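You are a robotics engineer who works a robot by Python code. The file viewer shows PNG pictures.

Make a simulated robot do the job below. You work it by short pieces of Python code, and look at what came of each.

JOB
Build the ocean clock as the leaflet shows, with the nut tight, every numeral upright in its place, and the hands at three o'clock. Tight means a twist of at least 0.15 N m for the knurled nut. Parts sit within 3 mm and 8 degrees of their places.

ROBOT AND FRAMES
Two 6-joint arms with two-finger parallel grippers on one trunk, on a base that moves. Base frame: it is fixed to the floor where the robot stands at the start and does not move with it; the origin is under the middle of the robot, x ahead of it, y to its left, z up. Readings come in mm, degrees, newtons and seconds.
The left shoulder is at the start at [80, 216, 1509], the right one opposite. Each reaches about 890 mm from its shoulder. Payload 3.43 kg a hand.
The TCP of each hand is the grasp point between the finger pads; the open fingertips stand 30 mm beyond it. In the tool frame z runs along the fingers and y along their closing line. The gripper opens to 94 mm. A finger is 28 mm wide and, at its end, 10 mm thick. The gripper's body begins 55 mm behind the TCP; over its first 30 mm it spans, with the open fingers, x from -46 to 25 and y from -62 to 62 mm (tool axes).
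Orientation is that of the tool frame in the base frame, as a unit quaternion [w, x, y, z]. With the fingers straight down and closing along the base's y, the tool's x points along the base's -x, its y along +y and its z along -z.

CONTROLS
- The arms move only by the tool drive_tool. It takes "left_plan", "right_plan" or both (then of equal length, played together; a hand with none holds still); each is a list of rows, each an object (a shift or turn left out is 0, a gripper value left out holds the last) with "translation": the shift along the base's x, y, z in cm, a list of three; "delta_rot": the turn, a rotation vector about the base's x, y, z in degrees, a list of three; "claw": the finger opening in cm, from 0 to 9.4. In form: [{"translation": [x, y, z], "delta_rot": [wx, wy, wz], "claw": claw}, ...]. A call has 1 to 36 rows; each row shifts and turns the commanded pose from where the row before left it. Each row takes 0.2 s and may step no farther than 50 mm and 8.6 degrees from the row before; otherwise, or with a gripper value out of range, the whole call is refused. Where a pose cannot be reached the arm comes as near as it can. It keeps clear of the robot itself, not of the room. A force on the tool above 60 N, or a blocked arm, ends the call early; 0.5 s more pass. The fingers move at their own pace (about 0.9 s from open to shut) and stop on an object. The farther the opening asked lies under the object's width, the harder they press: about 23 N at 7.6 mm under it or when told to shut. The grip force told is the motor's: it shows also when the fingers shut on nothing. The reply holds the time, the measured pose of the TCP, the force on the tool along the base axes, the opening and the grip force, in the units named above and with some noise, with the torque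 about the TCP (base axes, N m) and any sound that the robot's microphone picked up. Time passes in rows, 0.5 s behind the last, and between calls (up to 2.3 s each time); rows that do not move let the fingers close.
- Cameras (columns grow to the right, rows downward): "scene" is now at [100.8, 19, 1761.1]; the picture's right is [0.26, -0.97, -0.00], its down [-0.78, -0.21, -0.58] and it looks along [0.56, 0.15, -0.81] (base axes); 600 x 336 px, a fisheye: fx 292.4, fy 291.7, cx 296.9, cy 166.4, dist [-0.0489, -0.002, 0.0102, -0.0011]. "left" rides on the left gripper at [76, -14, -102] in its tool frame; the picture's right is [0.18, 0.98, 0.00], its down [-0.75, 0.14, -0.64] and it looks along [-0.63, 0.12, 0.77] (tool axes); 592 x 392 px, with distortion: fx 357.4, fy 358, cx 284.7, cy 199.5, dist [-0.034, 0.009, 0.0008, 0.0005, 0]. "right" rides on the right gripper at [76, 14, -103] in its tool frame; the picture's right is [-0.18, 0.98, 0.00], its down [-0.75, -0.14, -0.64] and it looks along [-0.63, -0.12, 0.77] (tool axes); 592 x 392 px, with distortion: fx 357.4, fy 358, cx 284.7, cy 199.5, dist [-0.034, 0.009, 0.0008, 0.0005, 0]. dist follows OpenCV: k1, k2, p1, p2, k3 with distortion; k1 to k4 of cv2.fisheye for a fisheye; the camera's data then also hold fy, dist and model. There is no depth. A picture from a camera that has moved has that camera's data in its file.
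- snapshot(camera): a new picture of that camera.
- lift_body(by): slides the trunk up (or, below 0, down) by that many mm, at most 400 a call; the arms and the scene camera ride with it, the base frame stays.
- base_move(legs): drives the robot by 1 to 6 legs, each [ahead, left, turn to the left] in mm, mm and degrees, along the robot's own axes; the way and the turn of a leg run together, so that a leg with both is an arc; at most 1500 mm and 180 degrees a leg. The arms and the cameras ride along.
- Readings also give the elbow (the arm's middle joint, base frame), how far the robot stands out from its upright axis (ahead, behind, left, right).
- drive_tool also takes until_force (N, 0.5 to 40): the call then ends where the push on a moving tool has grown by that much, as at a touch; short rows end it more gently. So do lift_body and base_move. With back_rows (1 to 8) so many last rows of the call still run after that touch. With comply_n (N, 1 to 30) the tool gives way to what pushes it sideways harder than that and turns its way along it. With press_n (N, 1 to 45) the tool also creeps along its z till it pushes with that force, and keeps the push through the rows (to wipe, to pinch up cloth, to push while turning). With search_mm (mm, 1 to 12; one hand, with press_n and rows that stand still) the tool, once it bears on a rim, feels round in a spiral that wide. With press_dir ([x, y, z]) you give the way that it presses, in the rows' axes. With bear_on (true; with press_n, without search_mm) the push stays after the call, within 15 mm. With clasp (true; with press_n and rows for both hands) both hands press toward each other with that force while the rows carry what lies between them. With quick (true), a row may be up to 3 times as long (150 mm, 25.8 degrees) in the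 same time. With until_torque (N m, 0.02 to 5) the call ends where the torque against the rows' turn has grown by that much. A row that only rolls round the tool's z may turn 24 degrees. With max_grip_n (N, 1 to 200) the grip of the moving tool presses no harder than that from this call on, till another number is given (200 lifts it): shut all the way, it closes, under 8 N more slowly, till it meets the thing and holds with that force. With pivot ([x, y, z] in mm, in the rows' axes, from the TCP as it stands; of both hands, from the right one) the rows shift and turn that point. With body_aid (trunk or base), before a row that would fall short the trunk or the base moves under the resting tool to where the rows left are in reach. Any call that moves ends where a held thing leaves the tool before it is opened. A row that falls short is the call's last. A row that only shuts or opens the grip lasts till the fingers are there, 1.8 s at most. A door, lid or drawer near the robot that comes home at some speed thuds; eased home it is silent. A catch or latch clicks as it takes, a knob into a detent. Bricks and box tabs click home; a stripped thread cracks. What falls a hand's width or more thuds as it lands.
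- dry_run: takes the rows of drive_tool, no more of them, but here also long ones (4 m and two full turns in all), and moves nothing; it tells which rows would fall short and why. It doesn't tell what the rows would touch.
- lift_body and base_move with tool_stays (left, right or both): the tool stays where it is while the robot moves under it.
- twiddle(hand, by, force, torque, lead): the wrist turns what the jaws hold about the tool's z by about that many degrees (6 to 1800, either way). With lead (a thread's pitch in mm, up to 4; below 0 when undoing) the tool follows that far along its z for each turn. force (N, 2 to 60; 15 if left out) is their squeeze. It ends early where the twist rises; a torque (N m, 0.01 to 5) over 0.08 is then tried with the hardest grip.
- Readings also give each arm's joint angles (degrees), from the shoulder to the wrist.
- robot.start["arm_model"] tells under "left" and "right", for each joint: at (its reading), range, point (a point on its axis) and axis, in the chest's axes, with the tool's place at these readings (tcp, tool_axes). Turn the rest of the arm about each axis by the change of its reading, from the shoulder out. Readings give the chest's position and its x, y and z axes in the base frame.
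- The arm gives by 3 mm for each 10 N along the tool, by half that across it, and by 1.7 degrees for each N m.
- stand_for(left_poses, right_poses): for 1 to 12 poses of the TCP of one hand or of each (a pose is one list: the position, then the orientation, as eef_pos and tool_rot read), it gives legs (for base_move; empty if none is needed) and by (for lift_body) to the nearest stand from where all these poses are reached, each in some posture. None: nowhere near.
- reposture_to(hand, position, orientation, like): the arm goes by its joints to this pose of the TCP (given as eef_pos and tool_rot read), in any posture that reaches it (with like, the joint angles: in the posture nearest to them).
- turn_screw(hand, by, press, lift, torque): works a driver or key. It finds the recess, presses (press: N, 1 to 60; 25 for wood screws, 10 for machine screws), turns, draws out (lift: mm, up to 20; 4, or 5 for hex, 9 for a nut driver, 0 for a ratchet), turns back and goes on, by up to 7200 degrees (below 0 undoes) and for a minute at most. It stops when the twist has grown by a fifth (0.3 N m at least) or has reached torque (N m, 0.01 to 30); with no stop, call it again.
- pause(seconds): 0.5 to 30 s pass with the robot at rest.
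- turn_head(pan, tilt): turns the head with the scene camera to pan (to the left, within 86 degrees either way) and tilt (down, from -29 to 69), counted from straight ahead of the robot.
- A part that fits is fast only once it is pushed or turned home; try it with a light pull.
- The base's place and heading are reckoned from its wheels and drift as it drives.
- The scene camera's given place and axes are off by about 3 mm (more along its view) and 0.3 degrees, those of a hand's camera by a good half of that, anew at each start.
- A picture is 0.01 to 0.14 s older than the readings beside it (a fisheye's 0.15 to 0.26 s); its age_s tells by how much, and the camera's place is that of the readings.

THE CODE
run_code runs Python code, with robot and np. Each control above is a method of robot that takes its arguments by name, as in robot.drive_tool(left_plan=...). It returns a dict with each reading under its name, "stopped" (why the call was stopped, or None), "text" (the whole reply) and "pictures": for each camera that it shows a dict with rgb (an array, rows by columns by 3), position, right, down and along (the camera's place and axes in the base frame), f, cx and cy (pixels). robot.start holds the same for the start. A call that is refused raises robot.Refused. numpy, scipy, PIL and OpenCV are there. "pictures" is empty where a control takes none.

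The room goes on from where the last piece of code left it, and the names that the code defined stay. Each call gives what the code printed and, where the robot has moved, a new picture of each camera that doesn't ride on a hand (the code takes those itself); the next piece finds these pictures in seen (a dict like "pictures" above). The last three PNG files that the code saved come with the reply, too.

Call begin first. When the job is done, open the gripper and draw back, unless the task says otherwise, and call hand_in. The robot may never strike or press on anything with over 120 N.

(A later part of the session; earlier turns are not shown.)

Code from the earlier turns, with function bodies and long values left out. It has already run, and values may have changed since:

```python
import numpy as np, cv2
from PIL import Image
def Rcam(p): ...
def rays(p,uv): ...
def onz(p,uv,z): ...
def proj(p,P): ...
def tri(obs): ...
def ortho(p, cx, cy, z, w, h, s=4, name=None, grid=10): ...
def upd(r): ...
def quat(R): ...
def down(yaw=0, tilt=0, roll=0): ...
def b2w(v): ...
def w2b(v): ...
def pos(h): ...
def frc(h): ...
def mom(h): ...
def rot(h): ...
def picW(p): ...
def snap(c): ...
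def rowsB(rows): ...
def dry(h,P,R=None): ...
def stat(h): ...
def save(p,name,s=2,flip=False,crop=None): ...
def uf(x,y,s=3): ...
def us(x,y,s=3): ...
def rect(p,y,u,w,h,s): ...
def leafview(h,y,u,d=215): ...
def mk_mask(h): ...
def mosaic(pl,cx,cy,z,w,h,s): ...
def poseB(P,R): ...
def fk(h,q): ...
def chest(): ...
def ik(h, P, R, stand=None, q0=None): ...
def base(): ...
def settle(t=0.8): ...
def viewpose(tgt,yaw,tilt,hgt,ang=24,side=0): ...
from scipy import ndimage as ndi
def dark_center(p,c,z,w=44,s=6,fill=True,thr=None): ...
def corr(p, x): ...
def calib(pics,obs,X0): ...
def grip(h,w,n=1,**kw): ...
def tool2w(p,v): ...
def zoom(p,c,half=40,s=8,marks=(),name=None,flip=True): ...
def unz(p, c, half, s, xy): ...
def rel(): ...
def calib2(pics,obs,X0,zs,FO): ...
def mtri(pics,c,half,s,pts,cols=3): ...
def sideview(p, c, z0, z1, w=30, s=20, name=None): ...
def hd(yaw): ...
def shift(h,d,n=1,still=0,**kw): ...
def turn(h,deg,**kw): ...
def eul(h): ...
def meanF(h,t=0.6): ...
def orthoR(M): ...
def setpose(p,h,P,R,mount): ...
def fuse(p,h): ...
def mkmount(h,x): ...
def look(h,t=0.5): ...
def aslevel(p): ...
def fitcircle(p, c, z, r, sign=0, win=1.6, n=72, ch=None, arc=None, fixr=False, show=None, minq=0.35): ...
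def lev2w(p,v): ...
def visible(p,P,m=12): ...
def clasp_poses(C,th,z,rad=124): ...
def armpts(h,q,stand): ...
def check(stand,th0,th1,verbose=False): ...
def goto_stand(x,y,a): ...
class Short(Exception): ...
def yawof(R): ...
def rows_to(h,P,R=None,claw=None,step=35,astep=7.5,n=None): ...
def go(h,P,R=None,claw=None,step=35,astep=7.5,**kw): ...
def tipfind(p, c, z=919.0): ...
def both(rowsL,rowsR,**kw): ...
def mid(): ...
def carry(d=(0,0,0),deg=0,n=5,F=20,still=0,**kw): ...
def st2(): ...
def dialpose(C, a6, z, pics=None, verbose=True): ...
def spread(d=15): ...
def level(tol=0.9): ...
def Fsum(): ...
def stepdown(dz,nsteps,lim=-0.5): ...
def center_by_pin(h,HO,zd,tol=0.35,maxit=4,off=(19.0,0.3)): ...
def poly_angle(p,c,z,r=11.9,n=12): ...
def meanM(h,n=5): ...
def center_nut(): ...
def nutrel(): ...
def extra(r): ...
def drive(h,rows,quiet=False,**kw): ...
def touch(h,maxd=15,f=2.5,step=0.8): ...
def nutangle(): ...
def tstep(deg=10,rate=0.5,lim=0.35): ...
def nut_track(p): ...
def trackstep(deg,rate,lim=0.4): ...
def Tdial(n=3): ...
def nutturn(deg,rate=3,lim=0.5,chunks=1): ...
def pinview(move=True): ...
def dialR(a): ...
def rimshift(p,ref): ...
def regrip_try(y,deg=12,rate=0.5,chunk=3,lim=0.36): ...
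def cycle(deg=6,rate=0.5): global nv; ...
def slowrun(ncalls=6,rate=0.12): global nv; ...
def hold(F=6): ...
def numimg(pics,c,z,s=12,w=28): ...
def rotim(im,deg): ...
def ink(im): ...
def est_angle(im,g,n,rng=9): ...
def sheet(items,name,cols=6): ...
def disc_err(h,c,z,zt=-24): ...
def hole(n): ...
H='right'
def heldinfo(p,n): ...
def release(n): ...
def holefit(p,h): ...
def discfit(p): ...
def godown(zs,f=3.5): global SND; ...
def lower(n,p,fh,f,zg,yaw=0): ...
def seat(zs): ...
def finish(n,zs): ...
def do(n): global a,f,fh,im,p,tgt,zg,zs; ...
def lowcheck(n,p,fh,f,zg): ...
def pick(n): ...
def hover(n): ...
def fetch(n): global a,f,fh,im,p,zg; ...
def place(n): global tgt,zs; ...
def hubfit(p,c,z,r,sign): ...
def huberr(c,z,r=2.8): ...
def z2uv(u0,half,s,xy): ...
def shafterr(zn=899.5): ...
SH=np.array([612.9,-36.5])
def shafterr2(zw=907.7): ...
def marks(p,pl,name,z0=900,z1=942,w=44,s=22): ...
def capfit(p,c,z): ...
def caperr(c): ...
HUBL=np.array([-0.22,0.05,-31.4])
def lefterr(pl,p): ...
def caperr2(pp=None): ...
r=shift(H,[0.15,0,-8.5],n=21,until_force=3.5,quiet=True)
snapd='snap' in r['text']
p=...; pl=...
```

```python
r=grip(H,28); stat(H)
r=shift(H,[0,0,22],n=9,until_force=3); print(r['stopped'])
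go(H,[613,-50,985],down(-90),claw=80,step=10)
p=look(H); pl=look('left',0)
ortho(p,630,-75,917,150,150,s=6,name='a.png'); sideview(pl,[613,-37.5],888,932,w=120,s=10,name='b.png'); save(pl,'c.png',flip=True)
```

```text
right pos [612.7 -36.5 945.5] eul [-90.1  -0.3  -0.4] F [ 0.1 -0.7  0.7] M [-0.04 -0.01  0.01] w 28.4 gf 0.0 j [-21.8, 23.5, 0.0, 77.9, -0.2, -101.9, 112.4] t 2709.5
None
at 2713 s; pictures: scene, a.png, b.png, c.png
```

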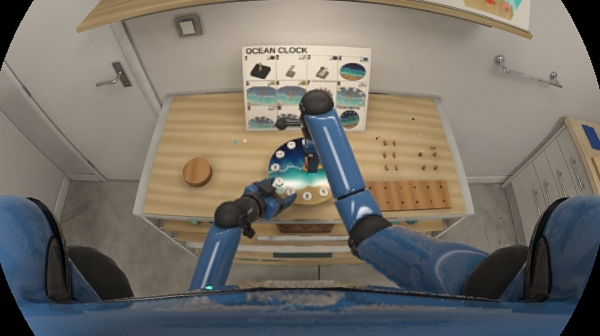

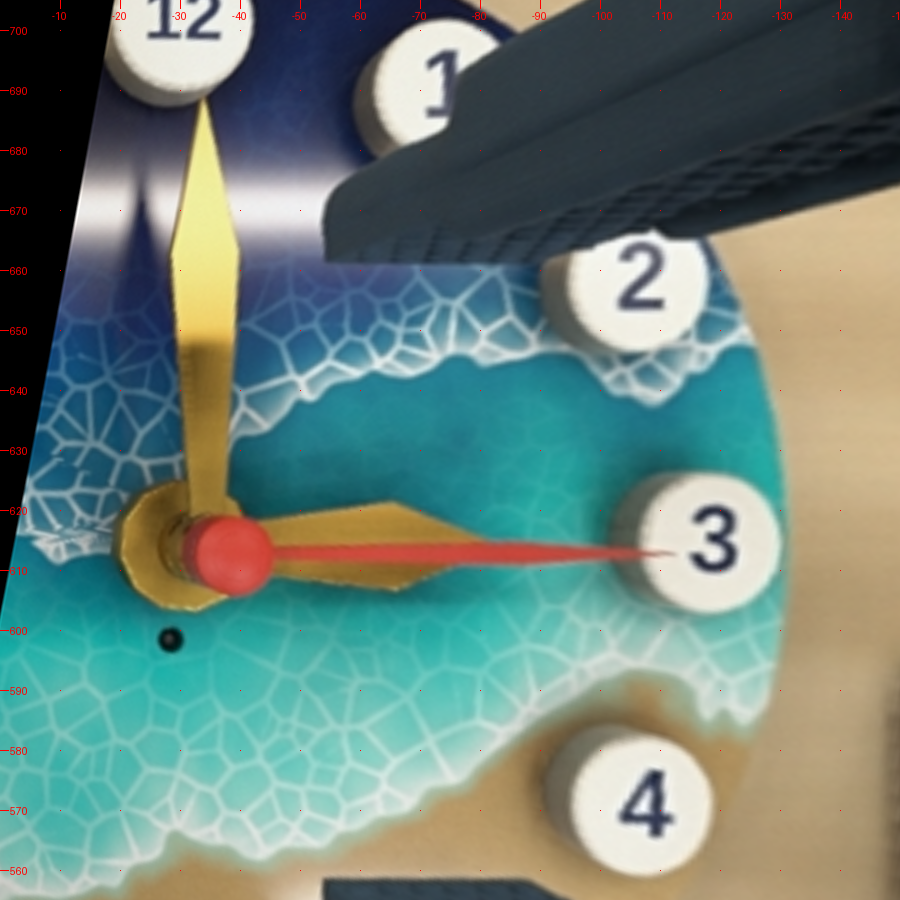

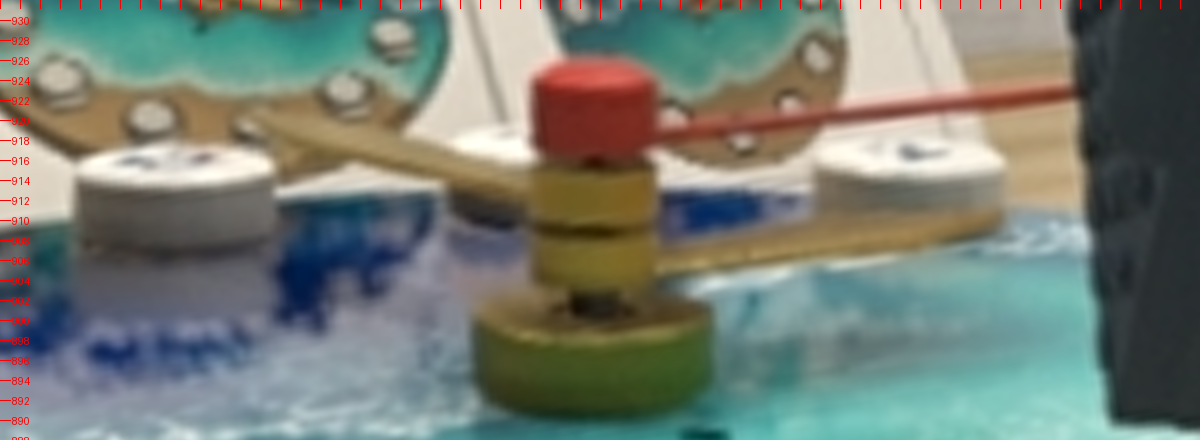

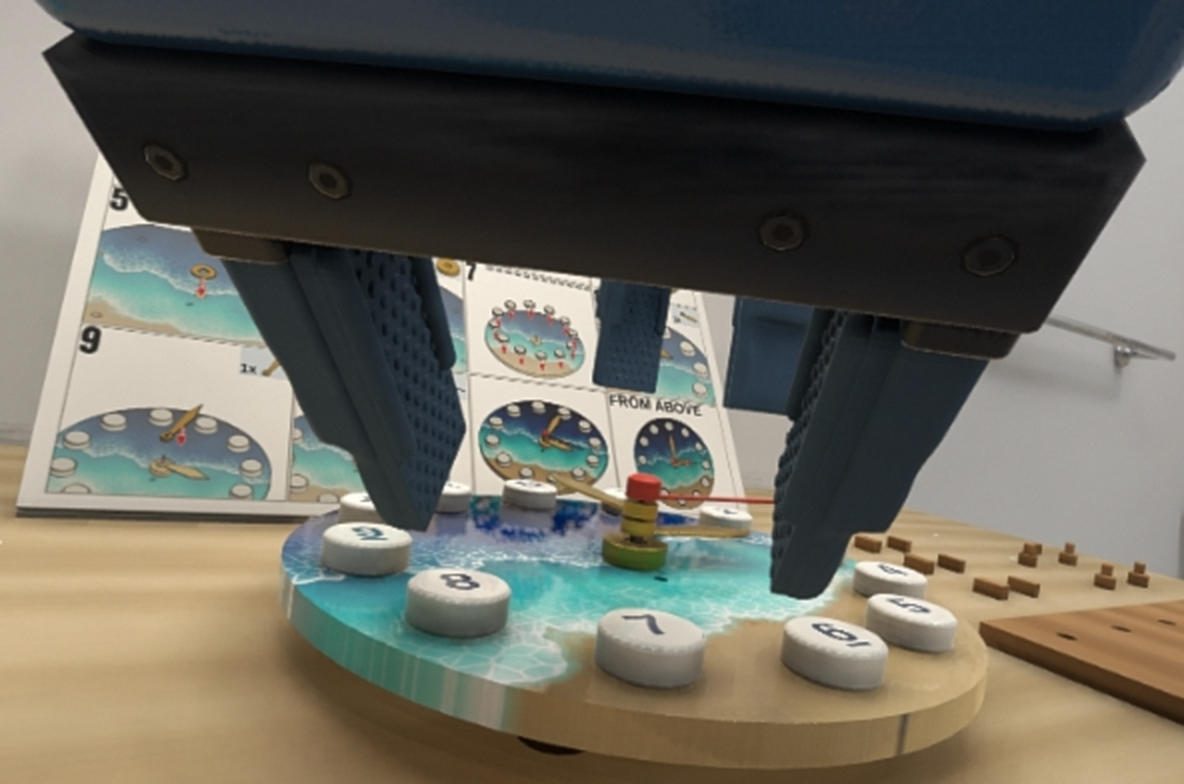

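```python
go('left',[505,90,985],down(-30,40),step=15)
go('left',[565,265,1000],down(0,5),claw=94,step=25)
go(H,[613,-50,1005],down(-90),claw=94,step=10)
go(H,[600,-37,1005],down(0,0),step=25)
ov=[]
for P,t in (([600,-37,1005],0),([660,-37,1005],0),([560,-37,990],0),([530,-37,965],0),([560,30,975],0),([630,30,975],0),([690,-10,975],0),([690,-80,975],0),([630,-110,975],0),([560,-105,975],0)):
    go(H,P,down(0,t),step=25); ov.append(look(H))
go(H,[580,-200,995],down(0),step=25)
Image.fromarray(mosaic([(H,q) for q in ov[:4]],613,-37,900,260,260,4)).save('a.png')
items=[];res={}
for n in range(1,13):
    c=hole(n)+[1,0,0]; ims=[];cs=[]
    for q in ov:
        d=np.r_[c[:2],900]-q['position']
        if visible(q,[c[0],c[1],900],30) and np.hypot(*d[:2])<125:
            g=fitcircle(q,c,900,12.6,sign=0,win=3,arc=(-80,80),ch=[1,0,1],fixr=True)
            im=ortho(q,g[0][0],g[0][1],900,28,28,s=12).astype(np.float32).mean(2); im/=np.percentile(im,75)
            ims.append((np.hypot(*d[:2])+(100 if ink(im).sum()<2500 else 0),im,est_angle(im,0,n))); cs.append(g[0])
    ims.sort(key=lambda t:t[0]); a=np.median([t[2] for t in ims]); res[n]=(np.median(cs,0),a)
    print(n,len(ims),[t[2] for t in ims],np.round(np.median(cs,0)-hole(n),1))
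    items.append((ims[0][1],0,'%d'%n))
sheet(items,'b.png',4)
```

```text
1 1 [np.float64(0.5)] [ 3.4 -0.3  8.8]
2 2 [np.float64(-0.5), np.float64(-1.0)] [3.  0.3 8.8]
3 1 [np.float64(-8.75)] [2.6 0.7 8.8]
4 2 [np.float64(-0.5), np.float64(-1.25)] [ 2.3 -0.1  8.8]
5 1 [np.float64(-0.75)] [1.6 0.5 8.8]
6 2 [np.float64(0.75), np.float64(-0.5)] [1.1 0.4 8.8]
7 1 [np.float64(1.0)] [1.1 0.2 8.8]
8 1 [np.float64(0.0)] [ 0.7 -0.   8.8]
9 1 [np.float64(0.75)] [2.5 0.5 8.8]
10 2 [np.float64(-0.5), np.float64(-0.5)] [2.4 0.6 8.8]
11 1 [np.float64(-0.5)] [2.3 0.8 8.8]
12 1 [np.float64(-0.25)] [2.6 0.9 8.8]
at 2737 s; pictures: scene, a.png, b.png
```

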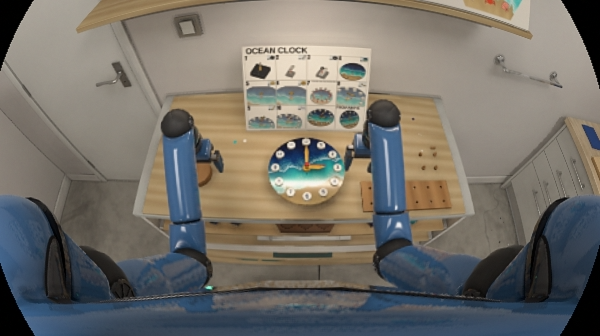

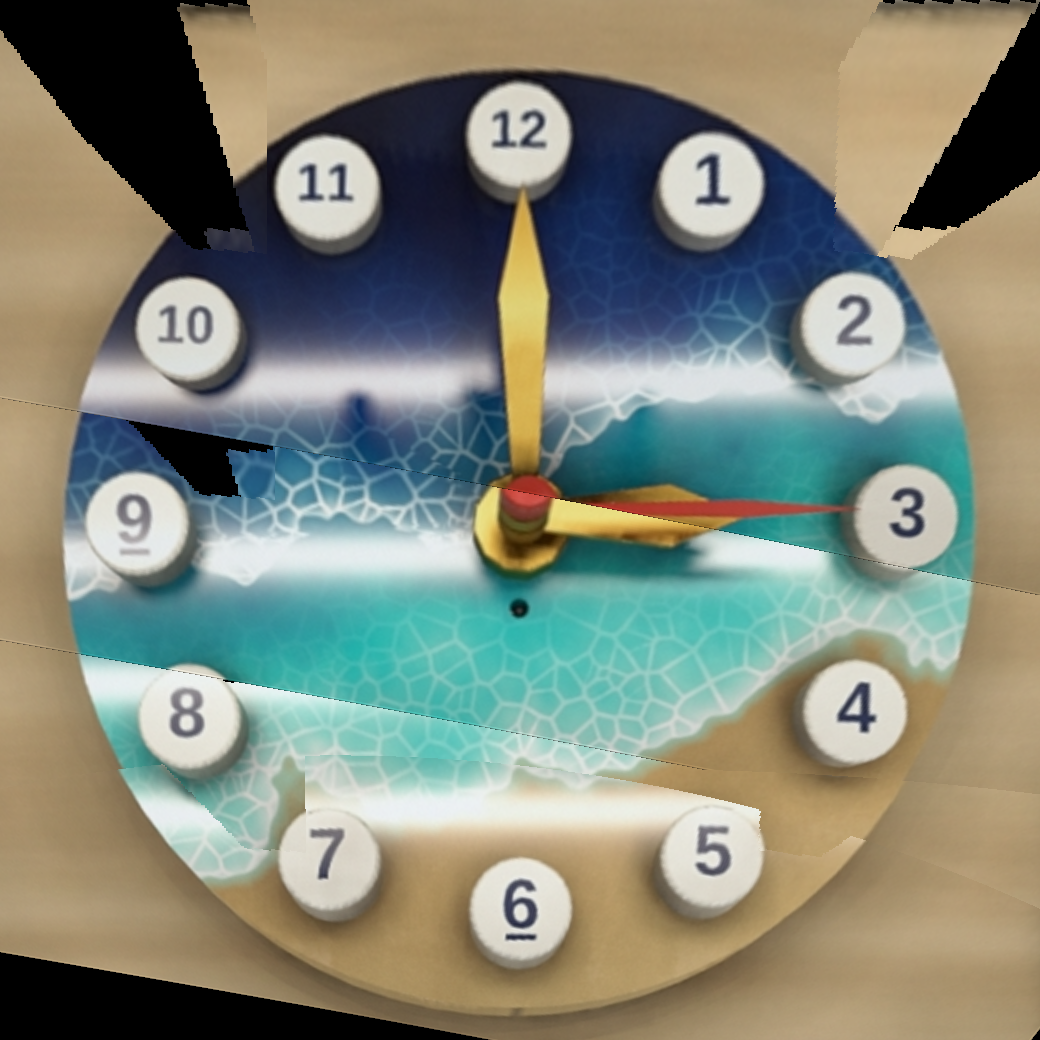

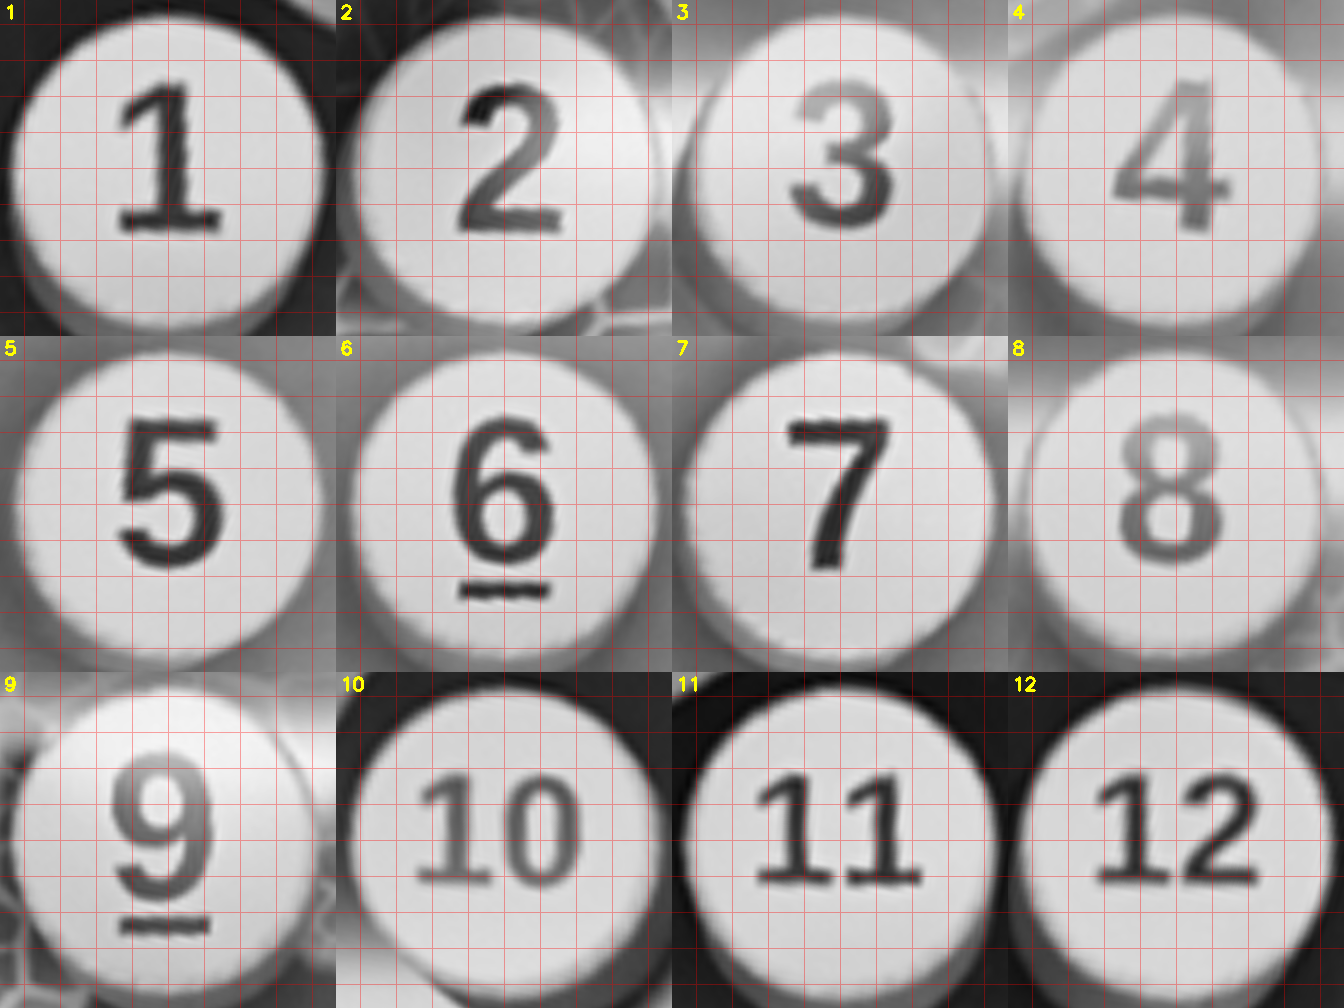

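```python
def binz(im):
    H_=im.shape[0]; bg=ndi.grey_closing(im,size=(45,45)); k=np.clip(1-im/bg,0,1)
    yy,xx=np.mgrid[:H_,:H_]; k*=np.hypot(yy-H_/2,xx-H_/2)<115
    k=np.clip(k/np.maximum(ndi.grey_dilation(k,size=(35,35)),0.12),0,1); return ndi.gaussian_filter(k,2).astype(np.float32)
k3,k8=binz(items[2][0]),binz(items[7][0])
T=k8[60:245,160:235]
sc={a:float(cv2.matchTemplate(rotim(k3,a),T,cv2.TM_CCOEFF_NORMED).max()) for a in np.arange(-12,12.1,1)}
print('3 against 8, best angle',max(sc,key=sc.get),{float(a):round(v,3) for a,v in sc.items() if a%2==0})
o=ov[0]; ortho(o,640,-70,911,190,190,s=5,name='a.png',grid=20)
go(H,[560,-280,1010],down(0,10),claw=94,step=25)
go('left',[560,280,1010],down(0,10),claw=94,step=25)
r=settle(3); extra(r); stat(H); stat('left')
s=robot.snapshot(camera='scene')['pictures']['scene']; Image.fromarray(s['rgb'][30:240,120:490]).resize((1480,840),Image.LANCZOS).save('b.png')
```

```text
3 against 8, best angle -3.0 {-12.0: 0.915, -10.0: 0.941, -8.0: 0.963, -6.0: 0.977, -4.0: 0.984, -2.0: 0.985, 0.0: 0.978, 2.0: 0.964, 4.0: 0.943, 6.0: 0.916, 8.0: 0.885, 10.0: 0.849, 12.0: 0.81}
right pos [ 558.9 -280.7 1009.5] eul [ -0.1 -10.3   0.5] F [-0.8 -0.3  0.1] M [ 0.01 -0.02  0.  ] w 93.5 gf 0.0 j [9.3, 6.7, 0.0, 113.1, 2.1, -109.6, -8.0] t 2742.9
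left pos [ 559.7  279.  1008.9] eul [-0.2 -9.9 -0. ] F [ 0.3  1.1 -0.4] M [-0.04 -0.    0.01] w 93.8 gf 0.0 j [10.6, 7.7, 0.0, 111.5, 2.1, -109.5, -10.5] t 2742.9
at 2743 s; pictures: scene, a.png, b.png
```

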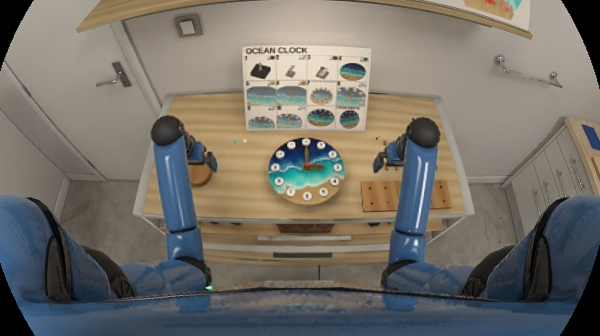

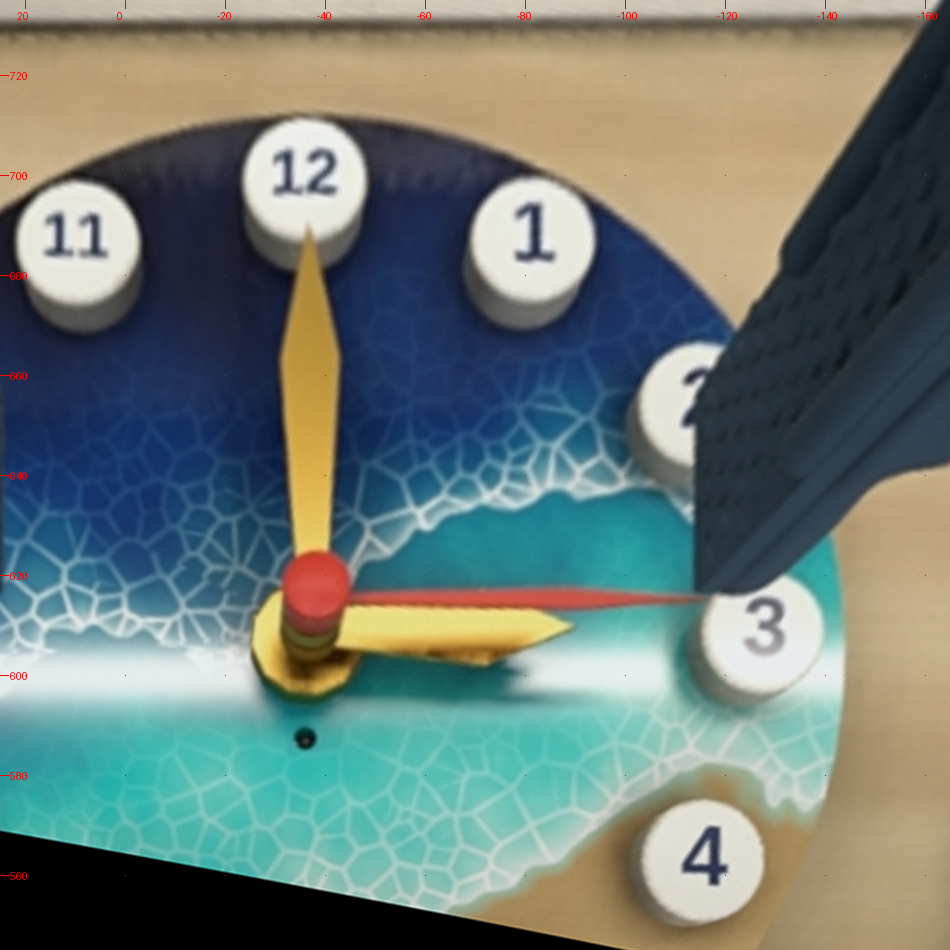

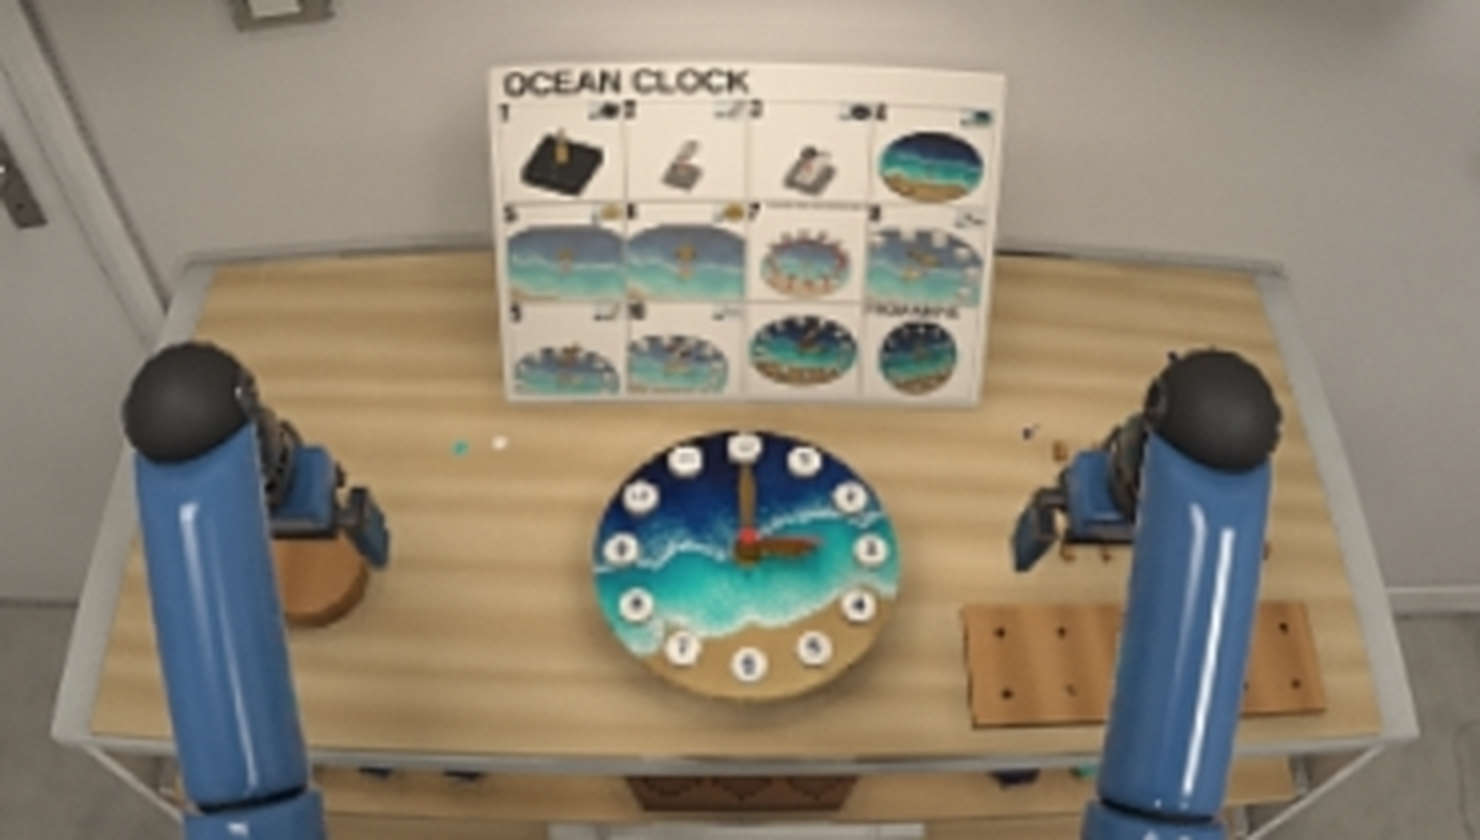

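Request:
hand_in()

```text
Handed in.
```

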